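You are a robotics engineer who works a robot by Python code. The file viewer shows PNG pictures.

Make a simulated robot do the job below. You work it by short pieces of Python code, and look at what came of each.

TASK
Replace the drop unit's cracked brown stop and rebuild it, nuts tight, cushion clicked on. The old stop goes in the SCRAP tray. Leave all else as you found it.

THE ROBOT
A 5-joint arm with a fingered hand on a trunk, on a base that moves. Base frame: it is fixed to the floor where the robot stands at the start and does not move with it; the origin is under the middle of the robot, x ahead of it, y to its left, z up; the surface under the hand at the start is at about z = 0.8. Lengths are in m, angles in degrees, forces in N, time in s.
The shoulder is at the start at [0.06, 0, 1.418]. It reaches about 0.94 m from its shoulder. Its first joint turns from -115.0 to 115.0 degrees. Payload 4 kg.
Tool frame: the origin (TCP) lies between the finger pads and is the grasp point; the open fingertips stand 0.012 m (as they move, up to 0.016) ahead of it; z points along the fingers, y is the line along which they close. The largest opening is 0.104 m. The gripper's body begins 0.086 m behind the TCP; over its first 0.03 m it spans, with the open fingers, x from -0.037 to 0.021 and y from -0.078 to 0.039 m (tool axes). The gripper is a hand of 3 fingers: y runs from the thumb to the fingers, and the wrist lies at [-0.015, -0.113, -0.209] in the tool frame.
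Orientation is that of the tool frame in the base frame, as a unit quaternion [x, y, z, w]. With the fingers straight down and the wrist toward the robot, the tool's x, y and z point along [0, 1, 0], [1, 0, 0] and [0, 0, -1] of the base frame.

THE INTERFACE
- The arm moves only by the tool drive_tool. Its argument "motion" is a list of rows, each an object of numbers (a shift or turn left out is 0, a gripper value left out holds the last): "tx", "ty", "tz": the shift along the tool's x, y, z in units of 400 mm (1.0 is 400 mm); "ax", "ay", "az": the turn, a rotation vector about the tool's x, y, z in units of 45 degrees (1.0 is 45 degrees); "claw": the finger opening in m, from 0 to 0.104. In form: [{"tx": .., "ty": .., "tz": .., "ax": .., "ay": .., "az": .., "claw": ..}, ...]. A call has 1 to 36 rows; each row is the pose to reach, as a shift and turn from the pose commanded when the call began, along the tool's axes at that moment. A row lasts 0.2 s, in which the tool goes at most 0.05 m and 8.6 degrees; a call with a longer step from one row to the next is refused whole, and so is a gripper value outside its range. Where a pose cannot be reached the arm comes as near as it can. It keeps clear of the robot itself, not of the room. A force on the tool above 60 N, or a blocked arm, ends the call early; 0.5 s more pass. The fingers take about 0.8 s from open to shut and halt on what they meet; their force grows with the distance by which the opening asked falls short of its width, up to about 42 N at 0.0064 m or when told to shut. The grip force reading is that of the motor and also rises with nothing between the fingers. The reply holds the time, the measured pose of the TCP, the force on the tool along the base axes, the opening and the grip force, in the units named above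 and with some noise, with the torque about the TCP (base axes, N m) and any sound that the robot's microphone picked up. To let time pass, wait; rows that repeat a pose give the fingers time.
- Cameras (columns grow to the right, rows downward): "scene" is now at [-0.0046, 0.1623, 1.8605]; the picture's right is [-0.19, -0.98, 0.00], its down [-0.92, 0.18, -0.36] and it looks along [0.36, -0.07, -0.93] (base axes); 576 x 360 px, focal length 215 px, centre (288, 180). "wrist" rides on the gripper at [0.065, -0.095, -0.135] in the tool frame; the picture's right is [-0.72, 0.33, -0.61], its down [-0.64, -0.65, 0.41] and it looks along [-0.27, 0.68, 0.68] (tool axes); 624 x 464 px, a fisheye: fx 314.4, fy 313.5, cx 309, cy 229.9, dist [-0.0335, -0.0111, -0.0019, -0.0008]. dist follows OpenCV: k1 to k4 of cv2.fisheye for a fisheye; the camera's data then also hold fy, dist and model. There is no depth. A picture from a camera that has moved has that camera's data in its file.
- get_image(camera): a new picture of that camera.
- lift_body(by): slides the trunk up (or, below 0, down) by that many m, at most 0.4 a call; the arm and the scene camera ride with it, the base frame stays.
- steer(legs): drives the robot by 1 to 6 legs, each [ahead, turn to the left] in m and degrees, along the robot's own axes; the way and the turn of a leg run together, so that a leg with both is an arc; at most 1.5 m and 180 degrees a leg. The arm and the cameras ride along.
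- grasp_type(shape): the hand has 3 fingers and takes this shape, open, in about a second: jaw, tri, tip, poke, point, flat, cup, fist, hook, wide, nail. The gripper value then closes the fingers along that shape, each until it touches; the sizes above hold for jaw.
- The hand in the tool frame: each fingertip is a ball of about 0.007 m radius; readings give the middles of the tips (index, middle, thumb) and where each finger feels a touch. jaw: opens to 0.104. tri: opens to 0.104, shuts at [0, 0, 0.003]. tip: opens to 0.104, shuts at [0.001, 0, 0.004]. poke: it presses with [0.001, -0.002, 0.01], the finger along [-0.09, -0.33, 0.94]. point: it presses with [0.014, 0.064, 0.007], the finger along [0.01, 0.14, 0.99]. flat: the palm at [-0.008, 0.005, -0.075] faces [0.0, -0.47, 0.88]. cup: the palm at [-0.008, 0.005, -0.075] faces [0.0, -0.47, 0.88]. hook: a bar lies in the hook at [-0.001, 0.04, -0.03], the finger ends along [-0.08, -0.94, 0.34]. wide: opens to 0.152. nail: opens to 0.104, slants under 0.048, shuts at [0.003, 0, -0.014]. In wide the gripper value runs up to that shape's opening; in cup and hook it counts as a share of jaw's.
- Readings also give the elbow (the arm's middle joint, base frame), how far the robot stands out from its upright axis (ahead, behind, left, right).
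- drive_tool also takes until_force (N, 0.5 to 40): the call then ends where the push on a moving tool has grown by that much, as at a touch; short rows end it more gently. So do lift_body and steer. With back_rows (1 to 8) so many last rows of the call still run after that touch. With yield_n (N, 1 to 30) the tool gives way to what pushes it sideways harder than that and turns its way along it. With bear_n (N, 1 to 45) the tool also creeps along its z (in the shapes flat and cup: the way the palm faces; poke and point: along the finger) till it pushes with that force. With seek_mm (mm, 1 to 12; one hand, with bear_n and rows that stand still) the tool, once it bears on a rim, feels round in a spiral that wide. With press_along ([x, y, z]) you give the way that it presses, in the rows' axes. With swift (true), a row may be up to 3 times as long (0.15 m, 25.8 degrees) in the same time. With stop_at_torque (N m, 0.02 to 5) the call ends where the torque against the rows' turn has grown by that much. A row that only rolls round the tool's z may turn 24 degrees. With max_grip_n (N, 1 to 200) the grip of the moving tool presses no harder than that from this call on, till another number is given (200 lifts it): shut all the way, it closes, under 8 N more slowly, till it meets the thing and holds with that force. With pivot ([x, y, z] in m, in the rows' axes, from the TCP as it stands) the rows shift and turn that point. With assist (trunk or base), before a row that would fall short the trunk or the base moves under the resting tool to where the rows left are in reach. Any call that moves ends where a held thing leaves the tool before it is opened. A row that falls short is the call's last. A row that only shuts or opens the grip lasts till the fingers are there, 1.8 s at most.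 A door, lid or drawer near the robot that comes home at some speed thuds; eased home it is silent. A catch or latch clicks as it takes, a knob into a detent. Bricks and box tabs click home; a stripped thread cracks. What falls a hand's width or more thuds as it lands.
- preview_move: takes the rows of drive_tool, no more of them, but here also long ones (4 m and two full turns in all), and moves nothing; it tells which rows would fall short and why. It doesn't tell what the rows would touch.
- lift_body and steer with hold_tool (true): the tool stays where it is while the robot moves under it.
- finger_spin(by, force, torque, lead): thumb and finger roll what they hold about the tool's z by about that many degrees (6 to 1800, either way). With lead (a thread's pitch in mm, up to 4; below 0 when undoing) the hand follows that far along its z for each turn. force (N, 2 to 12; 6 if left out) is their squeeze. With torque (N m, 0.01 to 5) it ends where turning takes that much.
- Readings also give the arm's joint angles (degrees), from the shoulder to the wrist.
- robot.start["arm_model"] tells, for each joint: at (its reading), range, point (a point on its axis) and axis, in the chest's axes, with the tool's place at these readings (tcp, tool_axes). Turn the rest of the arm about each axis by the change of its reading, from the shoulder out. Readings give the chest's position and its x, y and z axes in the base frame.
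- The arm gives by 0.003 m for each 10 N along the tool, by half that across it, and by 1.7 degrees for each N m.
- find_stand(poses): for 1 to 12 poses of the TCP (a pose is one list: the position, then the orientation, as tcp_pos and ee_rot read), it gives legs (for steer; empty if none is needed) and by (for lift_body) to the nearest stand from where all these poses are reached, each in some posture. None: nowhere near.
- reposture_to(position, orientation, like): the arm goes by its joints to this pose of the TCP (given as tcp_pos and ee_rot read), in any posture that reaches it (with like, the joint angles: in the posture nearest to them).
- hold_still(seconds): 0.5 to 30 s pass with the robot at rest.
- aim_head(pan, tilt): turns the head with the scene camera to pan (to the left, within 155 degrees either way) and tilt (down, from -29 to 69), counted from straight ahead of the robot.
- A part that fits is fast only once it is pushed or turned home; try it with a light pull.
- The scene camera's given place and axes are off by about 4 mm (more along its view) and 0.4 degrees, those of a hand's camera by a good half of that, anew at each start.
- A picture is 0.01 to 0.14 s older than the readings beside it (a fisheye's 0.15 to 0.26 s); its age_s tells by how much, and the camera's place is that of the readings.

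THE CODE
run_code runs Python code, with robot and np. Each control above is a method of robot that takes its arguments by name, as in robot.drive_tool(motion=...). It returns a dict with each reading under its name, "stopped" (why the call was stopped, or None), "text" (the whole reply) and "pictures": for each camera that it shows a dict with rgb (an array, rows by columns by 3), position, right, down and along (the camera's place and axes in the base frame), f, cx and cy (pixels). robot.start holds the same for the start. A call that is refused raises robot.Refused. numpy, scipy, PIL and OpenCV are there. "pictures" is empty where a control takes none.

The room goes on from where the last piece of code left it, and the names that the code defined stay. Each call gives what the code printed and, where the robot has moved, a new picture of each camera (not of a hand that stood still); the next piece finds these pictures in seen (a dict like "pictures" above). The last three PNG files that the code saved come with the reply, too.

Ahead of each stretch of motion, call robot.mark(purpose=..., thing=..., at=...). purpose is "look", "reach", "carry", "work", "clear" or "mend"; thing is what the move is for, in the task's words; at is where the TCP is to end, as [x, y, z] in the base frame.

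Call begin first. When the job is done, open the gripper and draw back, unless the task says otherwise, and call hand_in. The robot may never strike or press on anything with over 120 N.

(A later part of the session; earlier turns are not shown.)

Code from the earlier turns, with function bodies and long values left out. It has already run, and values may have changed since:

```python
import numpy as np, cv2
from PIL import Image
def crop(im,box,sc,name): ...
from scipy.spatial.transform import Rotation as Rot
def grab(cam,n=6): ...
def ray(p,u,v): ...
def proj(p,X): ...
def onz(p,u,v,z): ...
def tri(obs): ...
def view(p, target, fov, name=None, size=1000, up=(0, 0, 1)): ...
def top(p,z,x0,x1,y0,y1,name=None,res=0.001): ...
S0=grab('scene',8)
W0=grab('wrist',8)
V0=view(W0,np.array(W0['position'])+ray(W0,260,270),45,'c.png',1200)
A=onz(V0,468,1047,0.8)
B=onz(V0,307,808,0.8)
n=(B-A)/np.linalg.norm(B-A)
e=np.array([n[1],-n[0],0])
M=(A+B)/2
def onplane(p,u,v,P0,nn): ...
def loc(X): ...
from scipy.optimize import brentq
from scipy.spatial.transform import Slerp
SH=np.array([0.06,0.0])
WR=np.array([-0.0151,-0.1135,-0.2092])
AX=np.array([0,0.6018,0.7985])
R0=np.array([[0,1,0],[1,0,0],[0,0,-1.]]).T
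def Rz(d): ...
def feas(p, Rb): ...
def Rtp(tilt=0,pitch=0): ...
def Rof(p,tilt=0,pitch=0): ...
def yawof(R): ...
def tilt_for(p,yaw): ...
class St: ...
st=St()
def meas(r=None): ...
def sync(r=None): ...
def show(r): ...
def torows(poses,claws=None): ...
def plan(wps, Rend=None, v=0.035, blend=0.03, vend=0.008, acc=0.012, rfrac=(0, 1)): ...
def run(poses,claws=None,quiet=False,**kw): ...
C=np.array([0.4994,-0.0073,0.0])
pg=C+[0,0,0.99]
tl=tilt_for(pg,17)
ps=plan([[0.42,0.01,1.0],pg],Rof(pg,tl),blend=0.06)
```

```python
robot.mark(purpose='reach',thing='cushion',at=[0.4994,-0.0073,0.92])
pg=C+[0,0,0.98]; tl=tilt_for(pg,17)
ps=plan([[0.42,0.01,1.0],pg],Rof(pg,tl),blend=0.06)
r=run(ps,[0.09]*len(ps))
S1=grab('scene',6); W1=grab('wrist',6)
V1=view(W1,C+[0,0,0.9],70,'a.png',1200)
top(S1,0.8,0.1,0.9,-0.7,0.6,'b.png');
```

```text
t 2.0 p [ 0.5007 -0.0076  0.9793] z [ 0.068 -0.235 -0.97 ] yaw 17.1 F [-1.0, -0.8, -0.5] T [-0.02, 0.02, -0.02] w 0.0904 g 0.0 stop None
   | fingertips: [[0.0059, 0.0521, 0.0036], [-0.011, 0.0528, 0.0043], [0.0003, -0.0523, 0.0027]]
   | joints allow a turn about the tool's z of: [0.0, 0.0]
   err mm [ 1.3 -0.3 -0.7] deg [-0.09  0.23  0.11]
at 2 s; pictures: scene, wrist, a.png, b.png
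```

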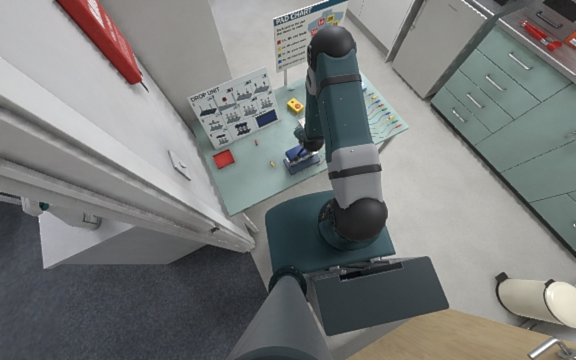

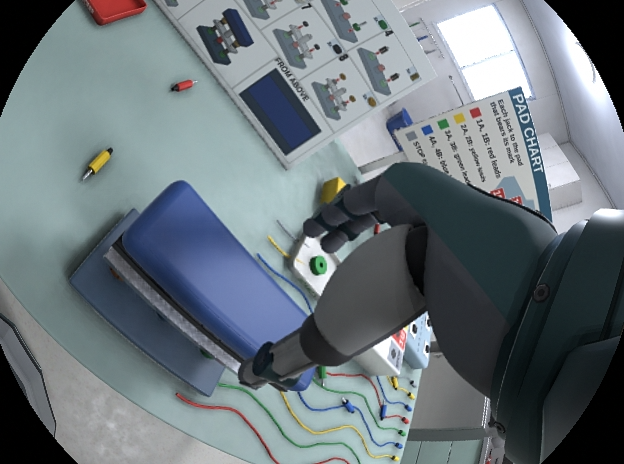

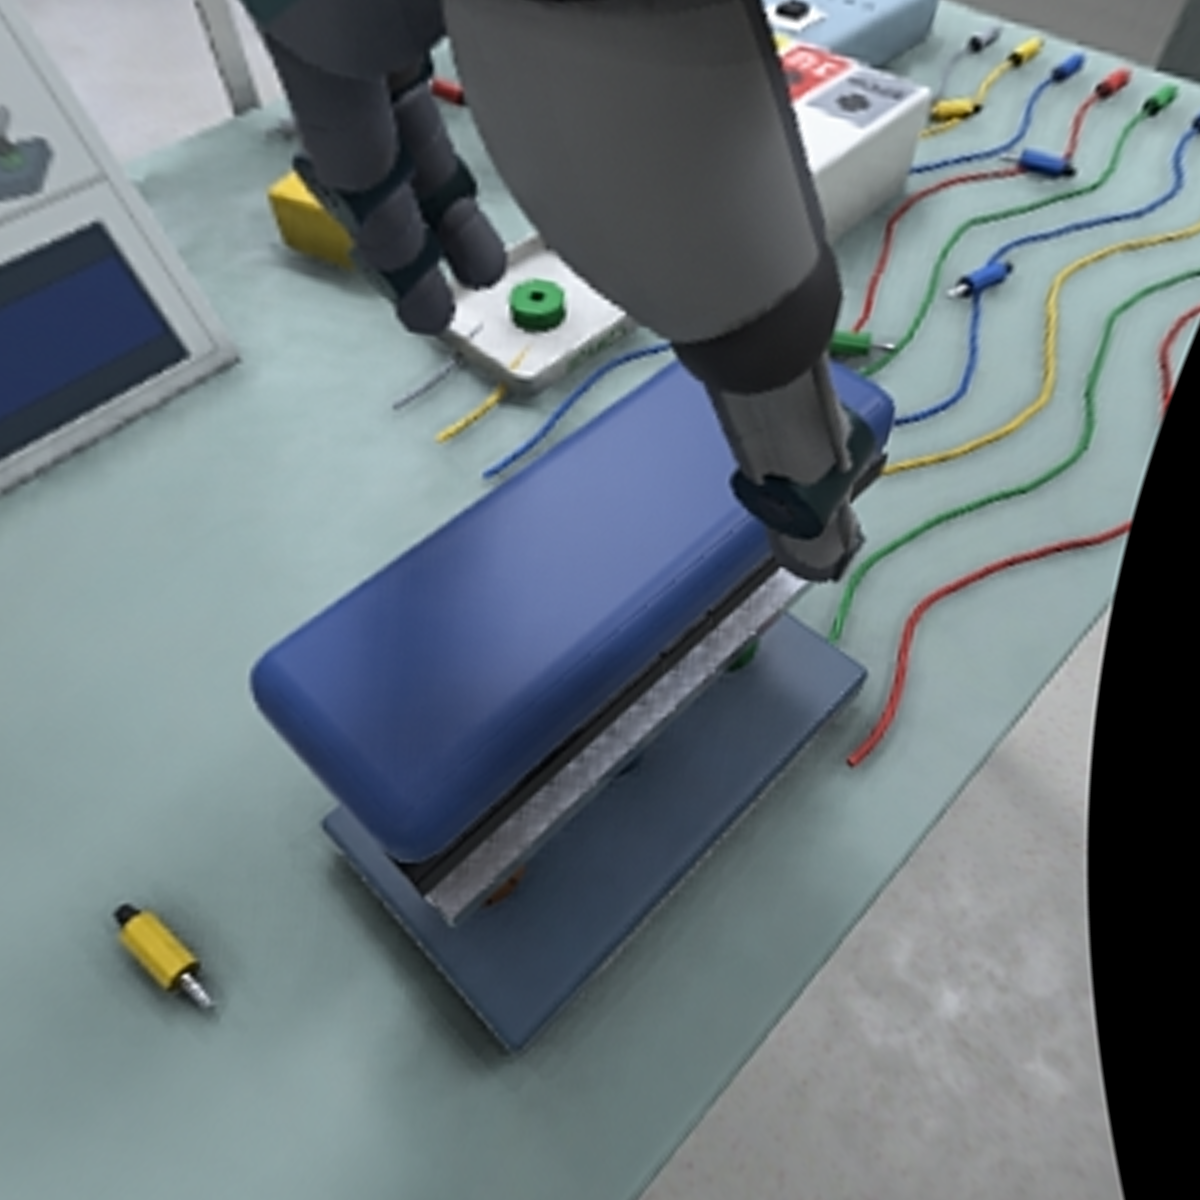

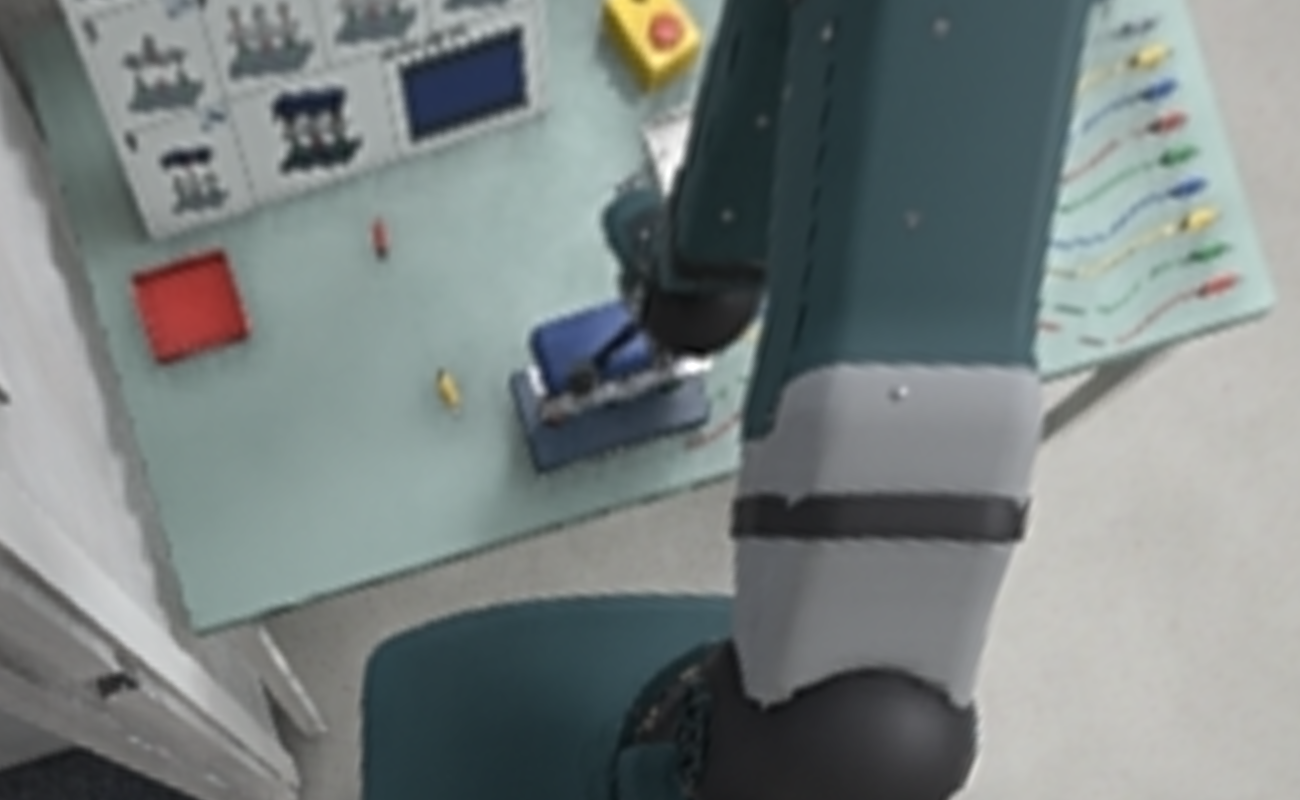

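```python
V1b=view(W1,[0.46,0.04,0.86],40,'a.png',1200)
V1c=view(W1,[0.70,-0.07,0.81],24,'b.png',1000)
for k,a,b in [('base FL top',(466,990),(513,1045)),('base BL top',(305,766),(324,822)),('plate FL top',(435,712),(452,917)),('cush FL bot',(412,548),(422,897))]:
    print(k,tri([(V0,*a),(V1,*b)]))
for k,uv in dict(FL=(513,1045),BL=(324,822),FR=(866,673)).items(): print(k,onz(V1,*uv,0.816))
print('spare',onz(V1,537,296,0.818))
```

```text
base FL top (array([0.42367933, 0.06302201, 0.81718084]), [array([ 5.8, -0.1]), array([-4. ,  1.6])])
base BL top (array([0.51436946, 0.09141026, 0.8164831 ]), [array([7.3, 0.4]), array([-5.7,  1.7])])
plate FL top (array([0.44943767, 0.06339922, 0.86978949]), [array([6.3, 0. ]), array([-4.9,  1.7])])
cush FL bot (array([0.44392645, 0.06626154, 0.91045775]), [array([6.8, 0.3]), array([-6. ,  2.1])])
FL [0.42368199 0.06185508 0.816     ]
BL [0.51428718 0.08961735 0.816     ]
FR [ 0.47443283 -0.10644417  0.816     ]
spare [ 0.73317169 -0.09517412  0.818     ]
at 2 s; pictures: a.png, b.png
```

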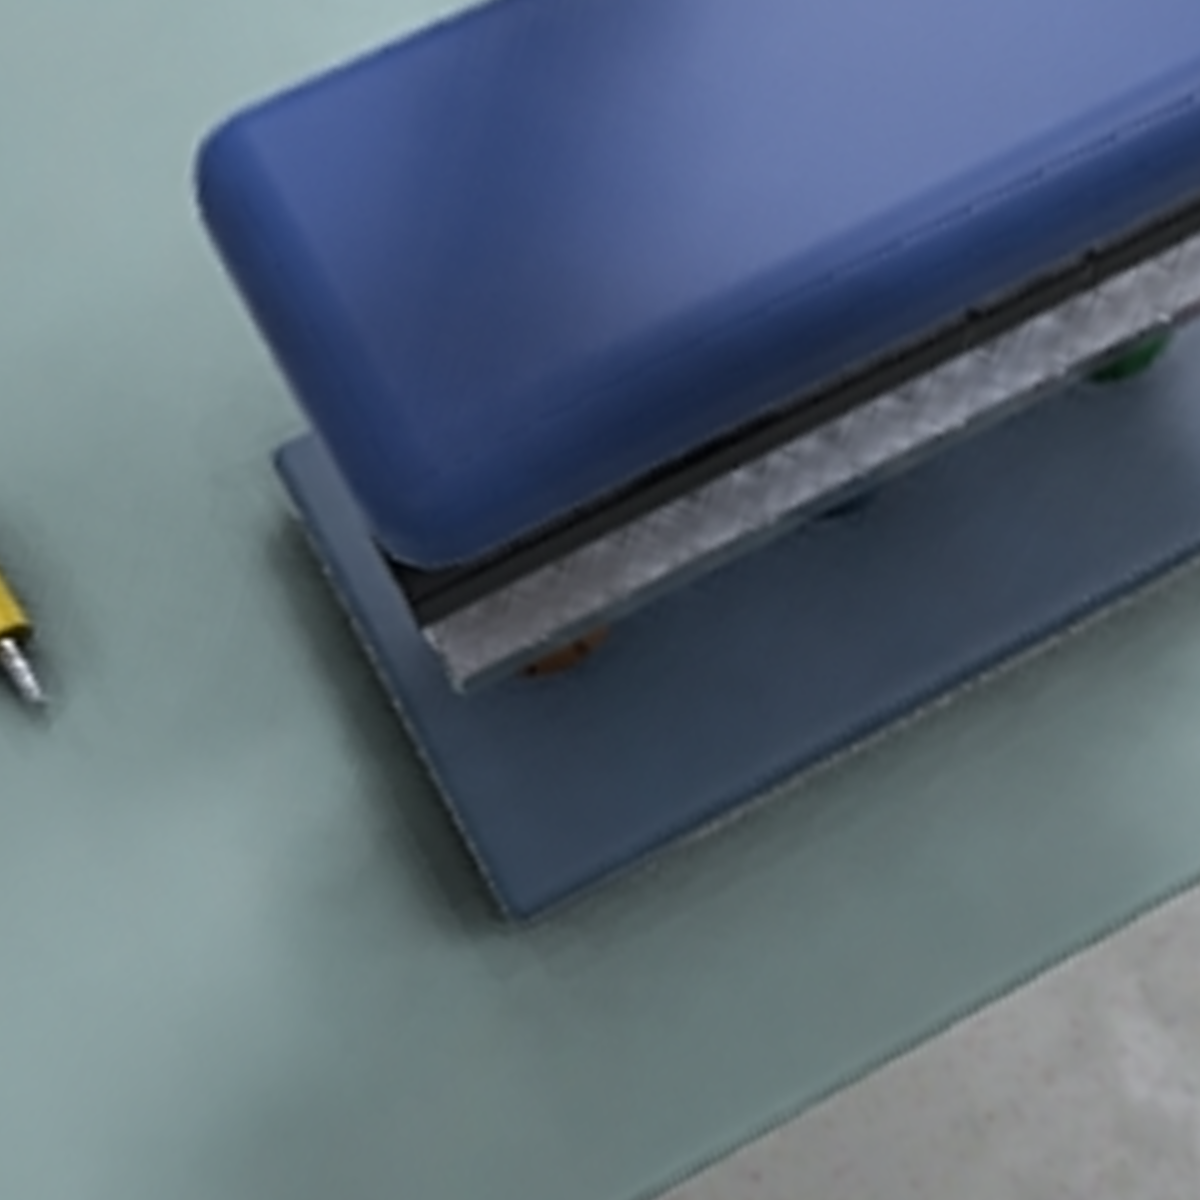

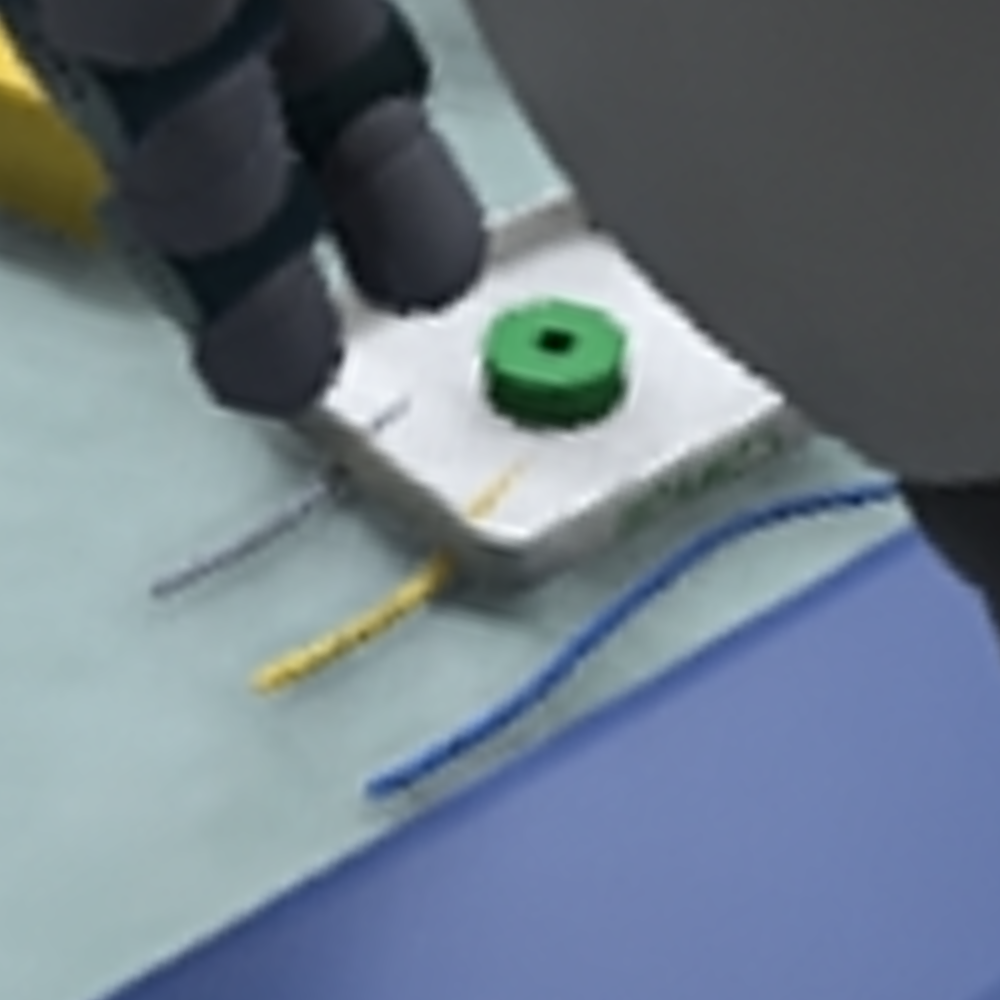

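```python
rs=[robot.get_image(camera='wrist') for i in range(6)]
print(rs[0]['text'])
print(rs[0].keys())
print(np.array([r['pictures']['wrist']['position'] for r in rs]))
print(np.array([r['pictures']['wrist']['along'] for r in rs]))
p,R=meas()
print(R.T@(W1['position']-p), R.T@W1['right'],R.T@W1['down'],R.T@W1['along'])
p0,R0_=meas(robot.start)
print(R0_.T@(W0['position']-p0), R0_.T@W0['right'],R0_.T@W0['down'],R0_.T@W0['along'])
def overlay(q,pts=(),circles=(),name='a.png',lines=()):
    im=np.ascontiguousarray(q['rgb'].copy())
    for X in pts:
        u=proj(q,X); cv2.drawMarker(im,(int(round(u[0])),int(round(u[1]))),(255,0,255),cv2.MARKER_CROSS,12,1)
    for c in circles:
        X,rad=c[:2]; nn=np.array(c[2] if len(c)>2 else [0,0,1.]); a=np.cross(nn,[1,0.01,0]);a/=np.linalg.norm(a);b=np.cross(nn,a)
        t=np.linspace(0,2*np.pi,60); P=np.array(X)+rad*(np.outer(np.cos(t),a)+np.outer(np.sin(t),b))
        cv2.polylines(im,[np.round(proj(q,P)*16).astype(np.int32)],False,(255,0,255),1,cv2.LINE_AA,4)
    for L in lines:
        cv2.polylines(im,[np.round(proj(q,np.array(L))*16).astype(np.int32)],False,(0,255,255),1,cv2.LINE_AA,4)
    Image.fromarray(im).save(name); return im
def tipc(q,r=None):
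    r=r or st.last; p,R=meas(r); out=[]
    for t in r['fingertips']:
        X=p+R@np.array(t); d=X-q['position']; out.append((X,0.007,d/np.linalg.norm(d)))
    return out
Vt=view(W1,p,50,size=1200)
overlay(Vt,circles=tipc(Vt));
```

```text
taken
dict_keys(['stopped', 'text', 'taken', 'pictures'])
[[0.3813 0.0558 1.0948]
 [0.3813 0.0558 1.0948]
 [0.3813 0.0558 1.0948]
 [0.3813 0.0558 1.0948]
 [0.3813 0.0558 1.0948]
 [0.3813 0.0558 1.0948]]
[[ 0.7776 -0.2075 -0.5935]
 [ 0.7776 -0.2075 -0.5935]
 [ 0.7776 -0.2075 -0.5935]
 [ 0.7776 -0.2075 -0.5935]
 [ 0.7776 -0.2075 -0.5935]
 [ 0.7776 -0.2075 -0.5935]]
[ 0.06460177 -0.09595752 -0.13503679] [-0.71789543  0.32606925 -0.6150473 ] [-0.64201449 -0.65190041  0.40368853] [-0.26934569  0.68467468  0.67722503]
[ 0.0645171  -0.09671712 -0.13381597] [-0.71939779  0.32465027 -0.61399816] [-0.64046056 -0.65220767  0.40543587] [-0.2688078   0.6848703   0.67725781]
at 2 s; pictures: a.png
```

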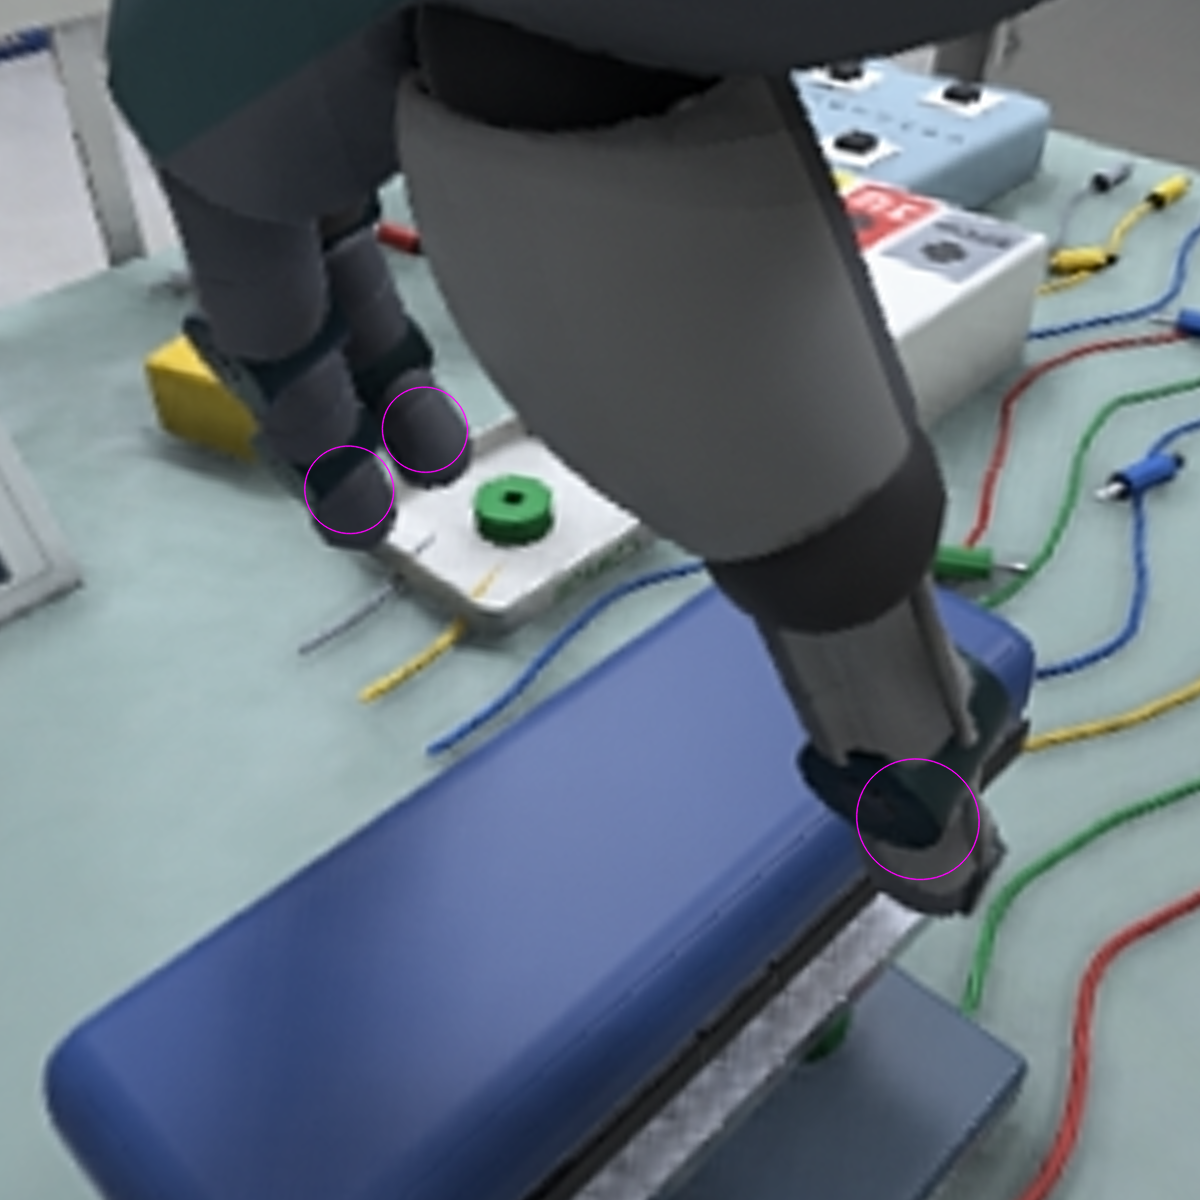

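```python
CAMS=[]
def logcam(q,r=None):
    p,R=meas(r); Rc=np.array([q['right'],q['down'],q['along']]).T
    CAMS.append((R.T@(q['position']-p),Rot.from_matrix(R.T@Rc)))
logcam(W0,robot.start); logcam(W1)
def camtool():
    return np.mean([c[0] for c in CAMS],0),Rot.concatenate([c[1] for c in CAMS]).mean().as_matrix()
def toolpose(q):
    t,Rt=camtool(); Rc=np.array([q['right'],q['down'],q['along']]).T
    R=Rot.from_matrix(Rc@Rt.T).as_matrix(); return q['position']-R@t,R
def look(n=5):
    q=grab('wrist',n); logcam(q); p,R=toolpose(q); q['tp']=p; q['tR']=R; q['r']=st.last
    print('tool by cam',np.round(p,4),'z',np.round(R[:,2],3),'yaw',round(yawof(R),2),' cmd',np.round(st.p,4)); return q
C=np.array([0.4945,-0.008,0.0]); UY=16.8
pc=C+[0,0,0.923]; TC=tilt_for(pc,UY); print(TC)
ps=plan([C+[0,0,0.96],pc],Rof(pc,TC),v=0.02,blend=0.015)
r=run(ps+[ps[-1]],[0.08]*len(ps)+[0.0],max_grip_n=30)
W2=look()
V2=view(W2,st.p,60,'a.png',1200)
```

```text
-14.090824029839359
t 4.8 p [ 0.4956 -0.0067  0.924 ] z [ 0.071 -0.235 -0.969] yaw 17.1 F [0.2, -1.1, 0.0] T [0.04, -0.05, 0.03] w 0.0516 g 29.9 stop None
   | fingertips: [[0.0059, 0.0315, 0.0035], [-0.0113, 0.0323, 0.0037], [0.0005, -0.0344, 0.0027]]
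   | touch: [[0.0059, 0.028, 0.0025], [-0.0112, 0.0289, 0.0046], [0.0004, -0.029, 0.0027]]
   | joints allow a turn about the tool's z of: [0.0, 0.0]
   err mm [1.1 1.3 1. ] deg [-0.14  0.05  0.33]
tool by cam [ 0.4951 -0.0069  0.9246] z [ 0.069 -0.235 -0.97 ] yaw 17.07  cmd [ 0.4945 -0.008   0.923 ]
at 5 s; pictures: scene, wrist, a.png
```

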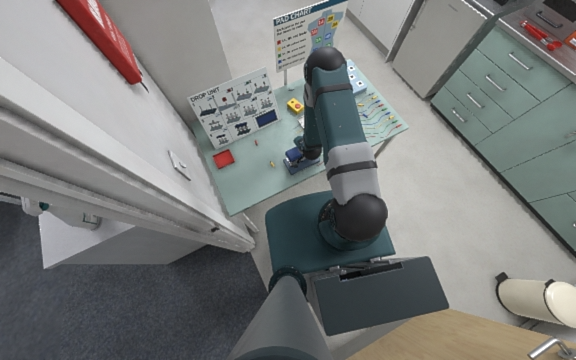

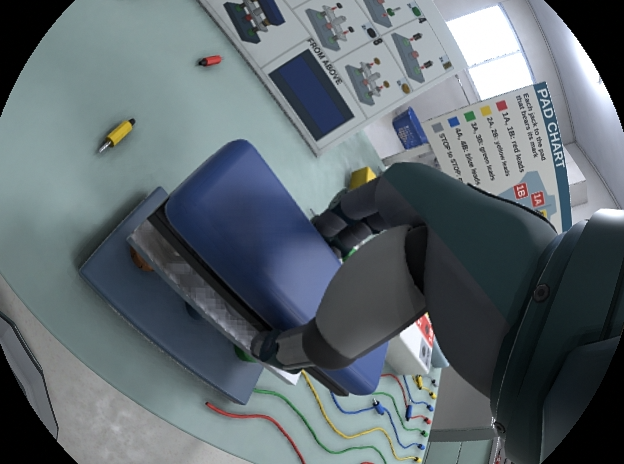

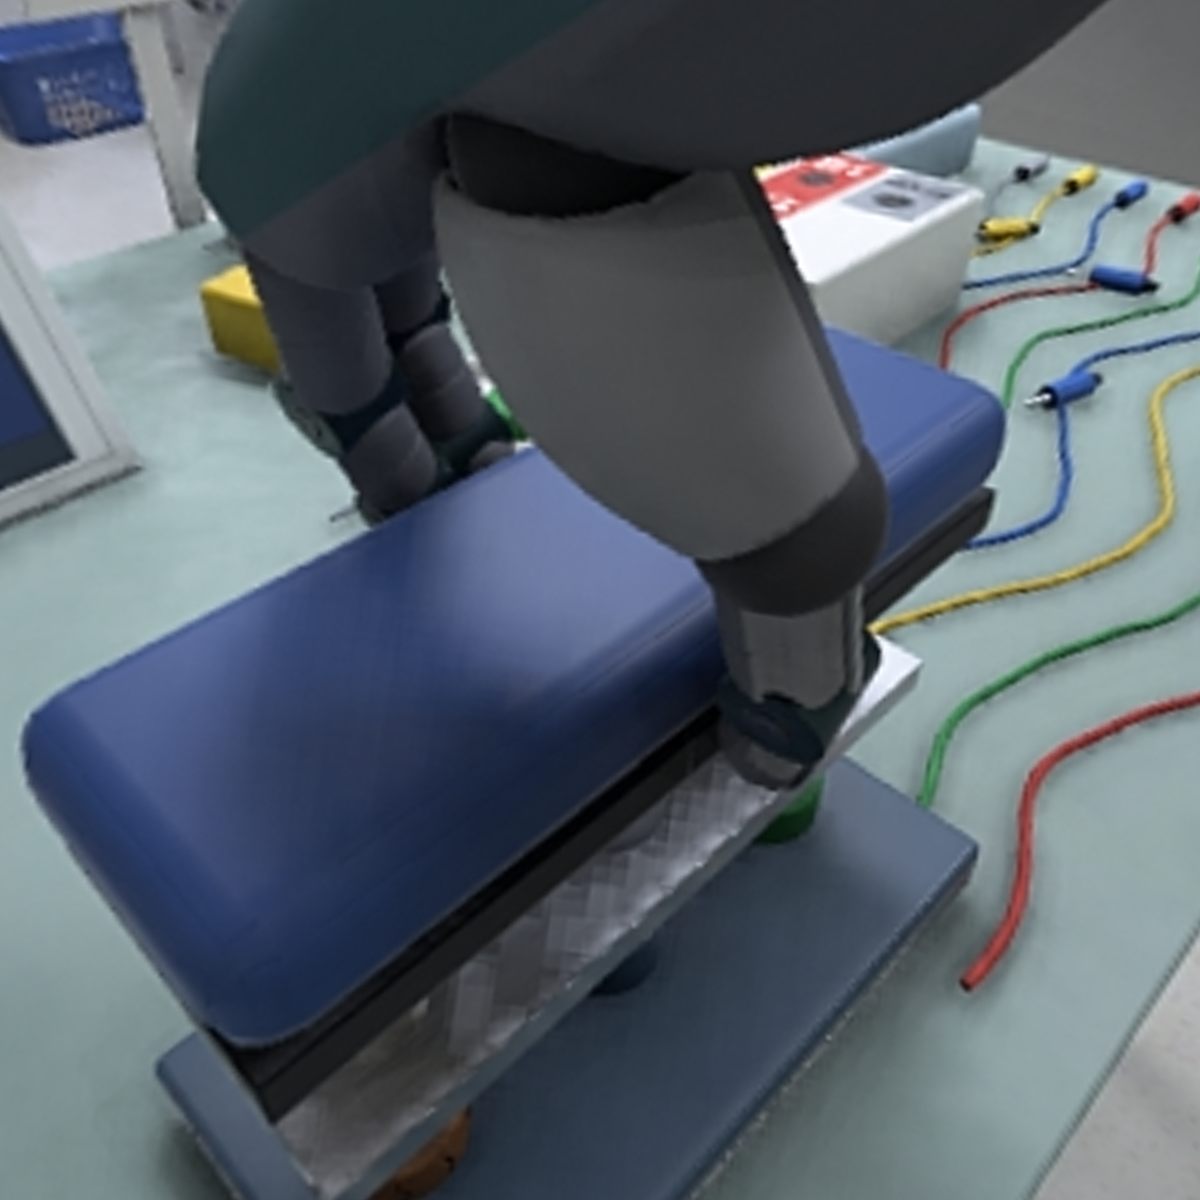

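```python
CUSH=dict(p=W2['tp'].copy(),R=W2['tR'].copy(),cmd=st.p.copy(),Rc=st.R.copy(),W=W2)
robot.mark(purpose='work',thing='cushion',at=list(st.p+[0,0,0.035]))
ps=[(st.p+[0,0,d],st.R) for d in (0.003,0.006,0.010,0.015,0.02,0.025,0.03,0.035)]
r=run(ps,until_force=28)
W3=look()
V3=view(W3,C+[0,0,0.9],70,'a.png',1200)
```

```text
t 6.8 p [ 0.4937 -0.009   0.9584] z [ 0.071 -0.238 -0.969] yaw 17.0 F [0.8, 0.8, -0.8] T [0.03, -0.01, -0.04] w 0.0452 g 30.3 stop None
   | fingertips: [[0.007, 0.032, 0.004], [-0.0113, 0.0323, 0.0037], [0.0007, -0.0328, 0.0025]]
   | touch: [[0.0066, 0.0279, 0.0029], [-0.0111, 0.029, 0.0035], [0.0004, -0.0289, 0.0012]]
   | joints allow a turn about the tool's z of: [0.0, 0.0]
   | heard: pop
   err mm [-0.8 -1.   0.4] deg [-0.28  0.02  0.23]
tool by cam [ 0.4939 -0.0083  0.9584] z [ 0.07  -0.236 -0.969] yaw 16.93  cmd [ 0.4945 -0.008   0.958 ]
at 7 s; pictures: scene, wrist, a.png
```

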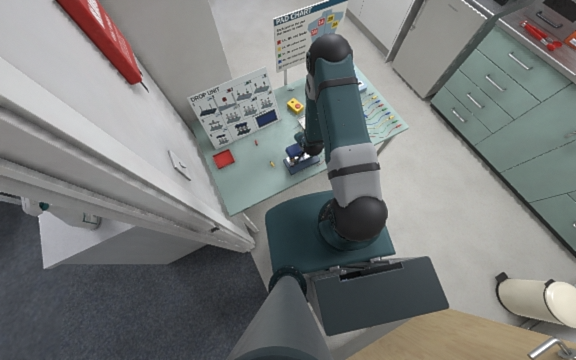

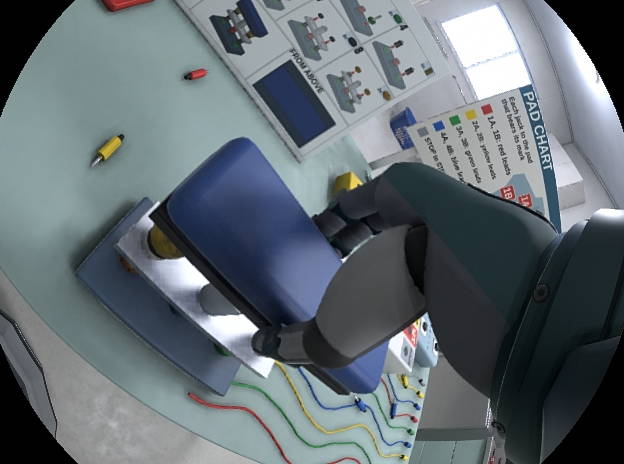

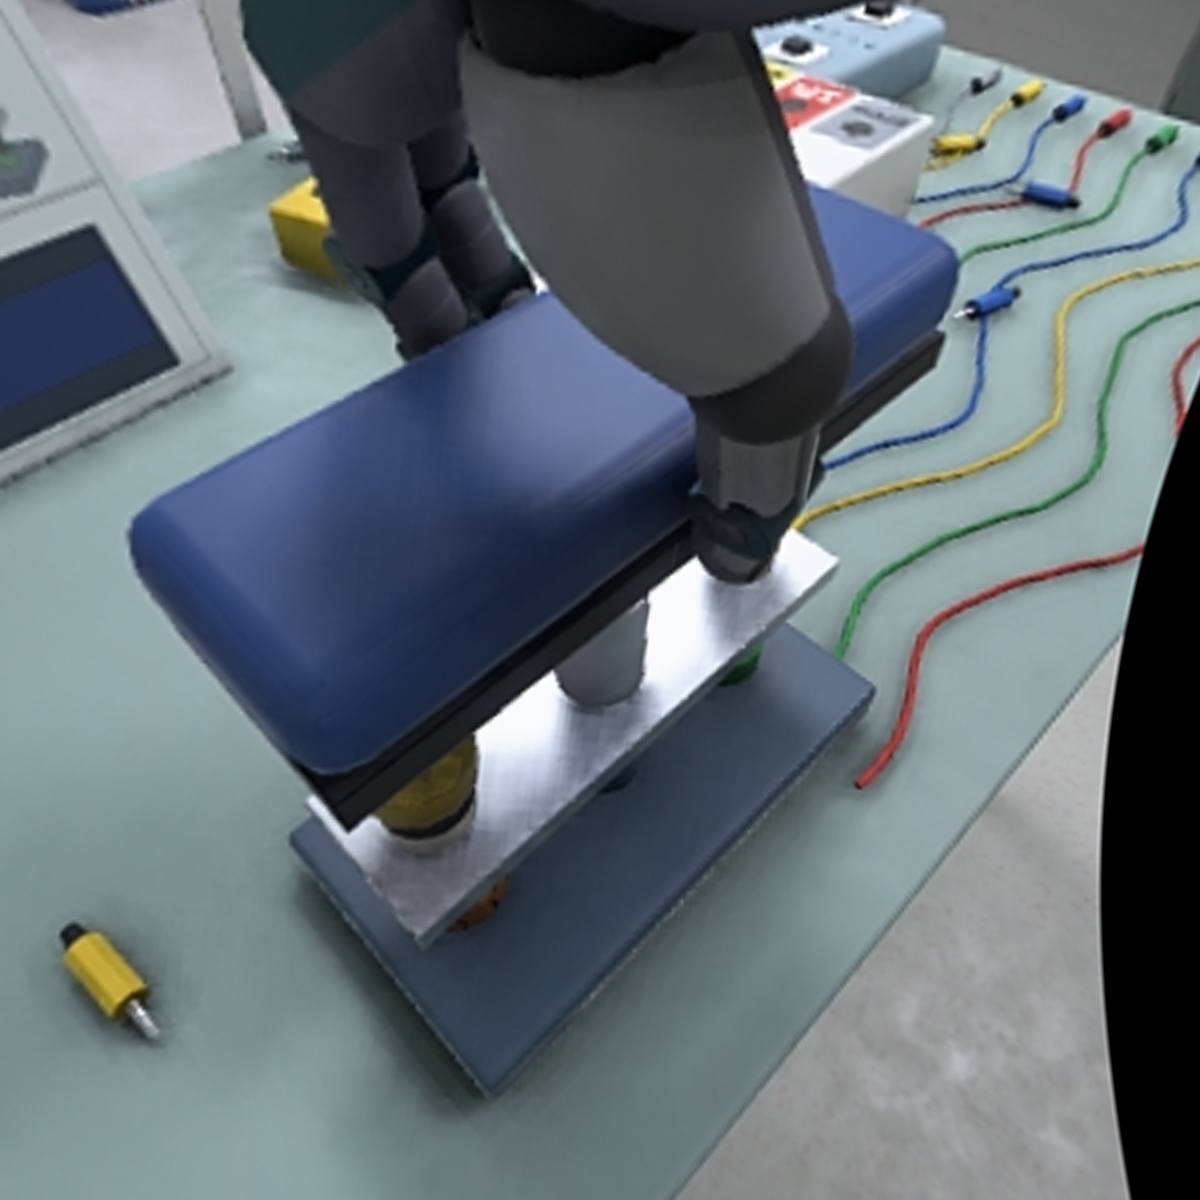

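```python
PC=np.array([0.43,0.325,0.8146])
robot.mark(purpose='carry',thing='cushion',at=list(PC))
ps=plan([st.p+[0,0,0.02],[PC[0],PC[1],0.975],PC+[0,0,0.012]],blend=[0.02,0.09],v=0.045)
print(len(ps),robot.preview_move(motion=torows(ps))['text'])
r=run(ps)
ps=[(st.p+[0,0,-d],st.R) for d in (0.004,0.008,0.011,0.014,0.017)]
r=run(ps,until_force=2.5)
W4=look(); S4=grab('scene',6)
V4=view(W4,st.p,70,'a.png',1000)
crop(S4['rgb'],(190,90,350,220),7,'b.png')
```

```text
14 every row is in reach
fingertips at the last pose, as now bent (base frame): [[0.44, 0.355, 0.821], [0.456, 0.347, 0.825], [0.412, 0.297, 0.823]]
t 10.1 p [0.4295 0.3267 0.8253] z [ 0.208 -0.125 -0.97 ] yaw 59.3 F [1.4, -0.5, -1.0] T [0.02, 0.02, 0.03] w 0.045 g 30.3 stop None
   | fingertips: [[0.007, 0.032, 0.004], [-0.0113, 0.0323, 0.0037], [0.0007, -0.0328, 0.0025]]
   | touch: [[0.0067, 0.0276, 0.0029], [-0.0105, 0.0285, 0.004], [0.0003, -0.0287, 0.0013]]
   | joints allow a turn about the tool's z of: [0.0, 0.0]
   err mm [-0.5  1.7 -1.3] deg [-0.05  0.05  0.1 ]
t 11.6 p [0.4283 0.3261 0.8136] z [ 0.209 -0.123 -0.97 ] yaw 59.3 F [0.0, -0.2, -1.2] T [0.02, -0.04, 0.0] w 0.0445 g 29.8 stop stopped in row 5: the force on the tool changed by as much as was asked; the commanded pose now lies on the row's line, as far along as the tool got
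   | fingertips: [[0.0045, 0.031, 0.0041], [-0.0113, 0.0323, 0.0037], [-0.0009, -0.0332, 0.0023]]
   | touch: [[0.0056, 0.0277, 0.0029], [-0.0111, 0.0288, 0.0045], [-0.0002, -0.0286, 0.0017]]
   | joints allow a turn about the tool's z of: [0.0, 0.0]
   | stopped in row 5: the force on the tool changed by as much as was asked; the commanded pose now lies on the row's line, as far along as the tool got
   err mm [-1.7  1.1  4. ] deg [0.06 0.01 0.12]
tool by cam [0.4283 0.3266 0.8149] z [ 0.21  -0.125 -0.97 ] yaw 59.23  cmd [0.4283 0.3261 0.8136]
at 12 s; pictures: scene, wrist, a.png, b.png
```

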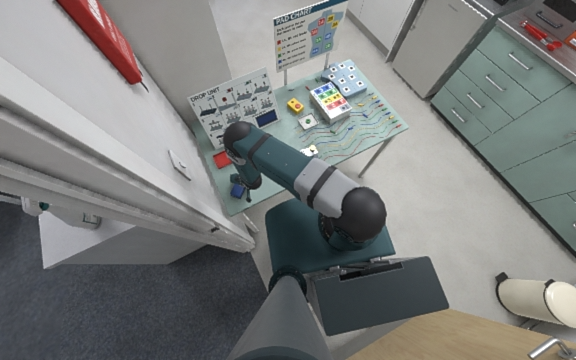

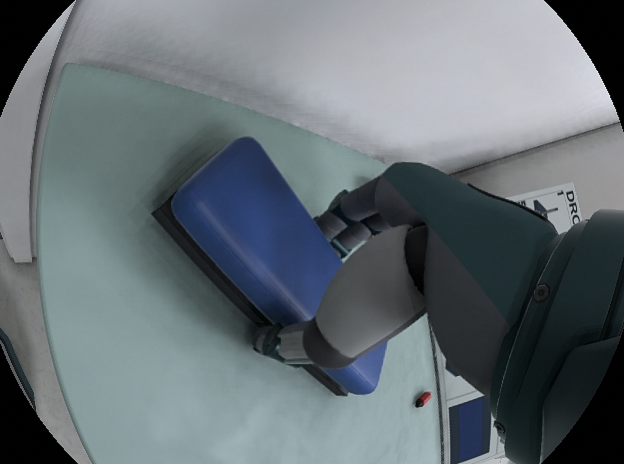

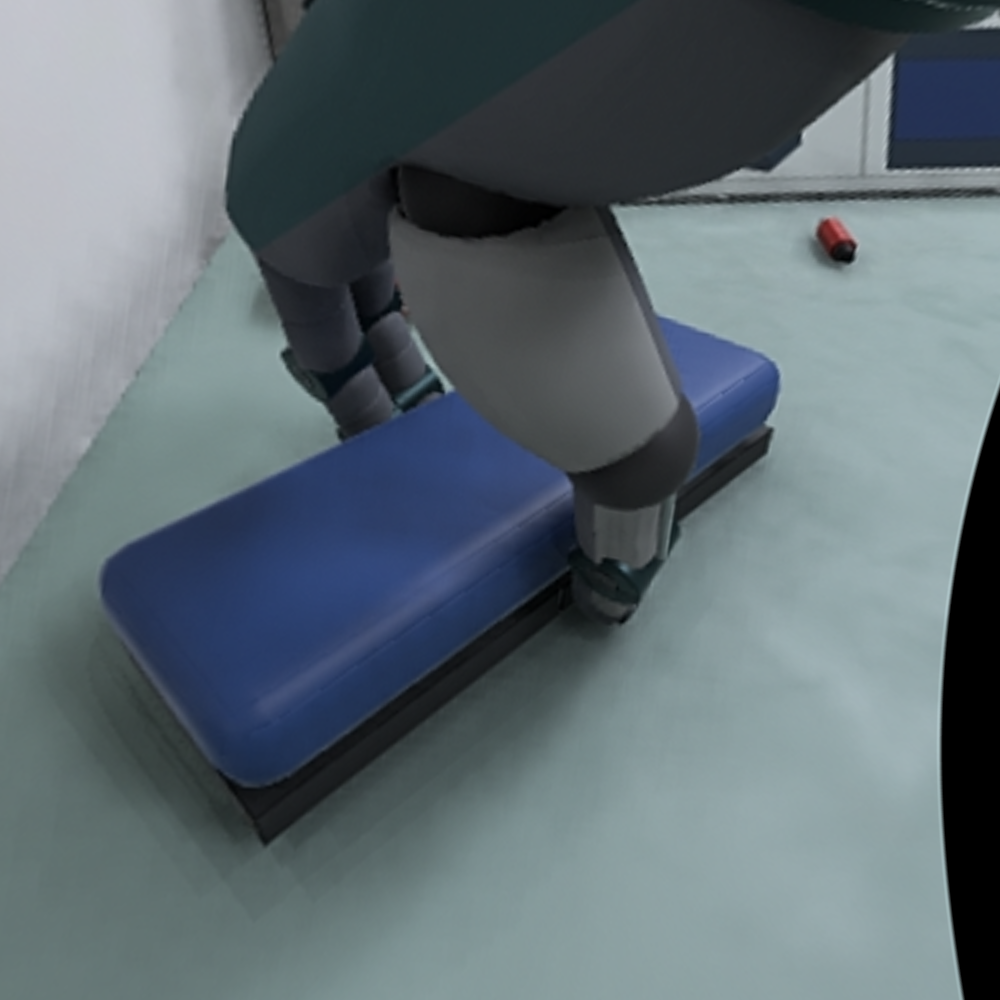

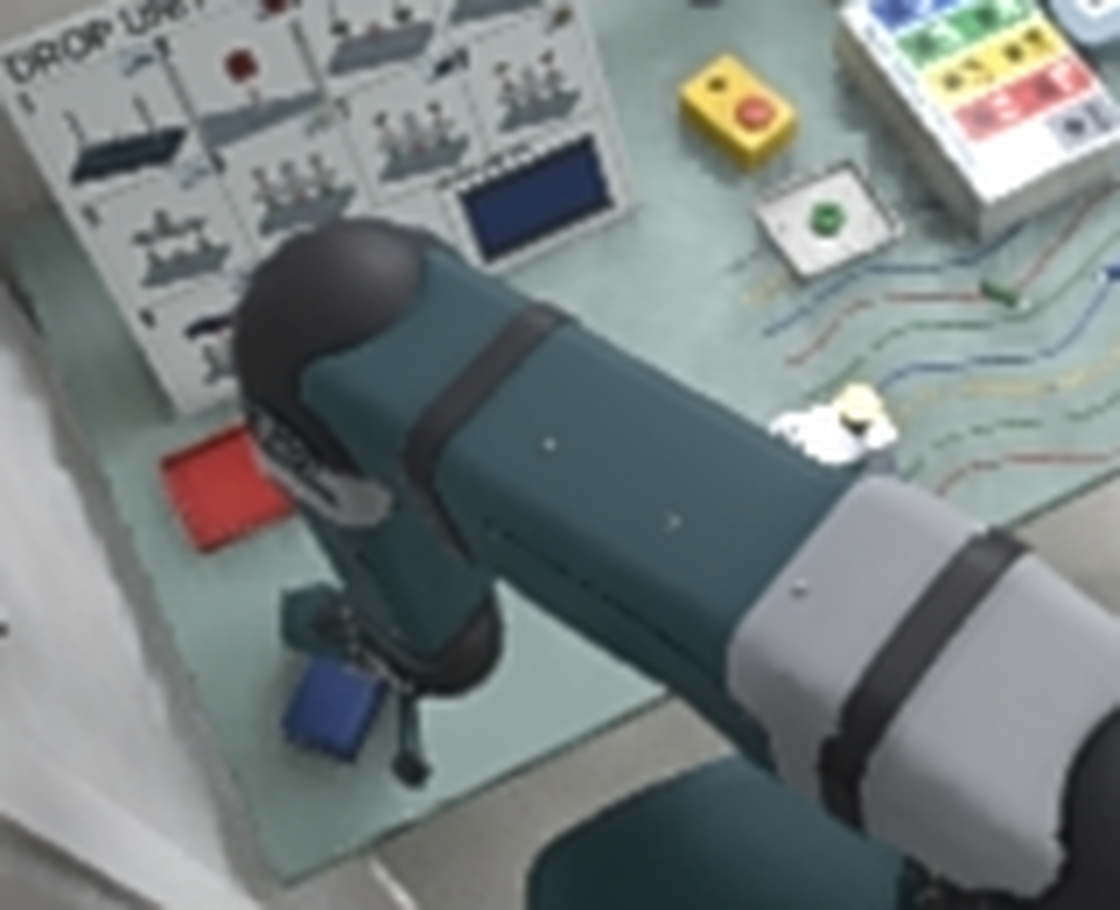

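```python
st.p=np.array([PC[0],PC[1],0.8143]); st.R=feas(st.p,CUSH['Rc'])
CUSH['put']=st.p.copy(); CUSH['putR']=st.R.copy(); CUSH['W4']=W4
un=np.array([np.cos(np.radians(UY)),np.sin(np.radians(UY)),0]); ue=np.array([un[1],-un[0],0])
PL=C-0.06*ue; PR=C+0.06*ue
robot.mark(purpose='clear',thing='cushion',at=list(st.p+[0,0,0.05]))
r=run([(st.p,st.R)],[0.08],quiet=True)
robot.mark(purpose='reach',thing='left nut',at=list(PL+[0,0,0.895]))
pg=PL+[0,0,0.955]
ps=plan([st.p+[0,0,0.15],pg],Rof(pg),blend=0.09,v=0.045,rfrac=(0.2,1))
r=run(ps)
r=robot.grasp_type(shape='tip'); st.last=r; show(r)
W5=look()
V5=view(W5,PL+[0.01,-0.03,0.89],45,'a.png',1200)
```

```text
t 16.2 p [0.4762 0.0494 0.9542] z [ 0.003  0.003 -1.   ] yaw 4.6 F [-0.2, 0.1, 0.6] T [0.05, -0.02, 0.01] w 0.08 g 0.1 stop None
   | fingertips: [[0.0065, 0.047, 0.0037], [-0.0114, 0.0472, 0.0044], [0.0001, -0.0477, 0.003]]
   | joints allow a turn about the tool's z of: [0.0, 0.0]
   err mm [-1.  -0.  -0.8] deg [ 0.17 -0.16 -0.08]
t 17.1 p [0.4762 0.049  0.9543] z [ 0.003  0.    -1.   ] yaw 4.7 F [-0.3, -0.3, -0.2] T [0.04, 0.0, 0.0] w 0.0946 g 0.0 stop None
   | fingertips: [[0.0013, 0.0542, 0.003], [-0.0089, -0.0028, -0.0415], [-0.0005, -0.0605, 0.0016]]
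tool by cam [0.4768 0.0502 0.9535] z [ 0.002  0.001 -1.   ] yaw 4.75  cmd [0.4772 0.0494 0.955 ]
at 20 s; pictures: scene, wrist, a.png
```

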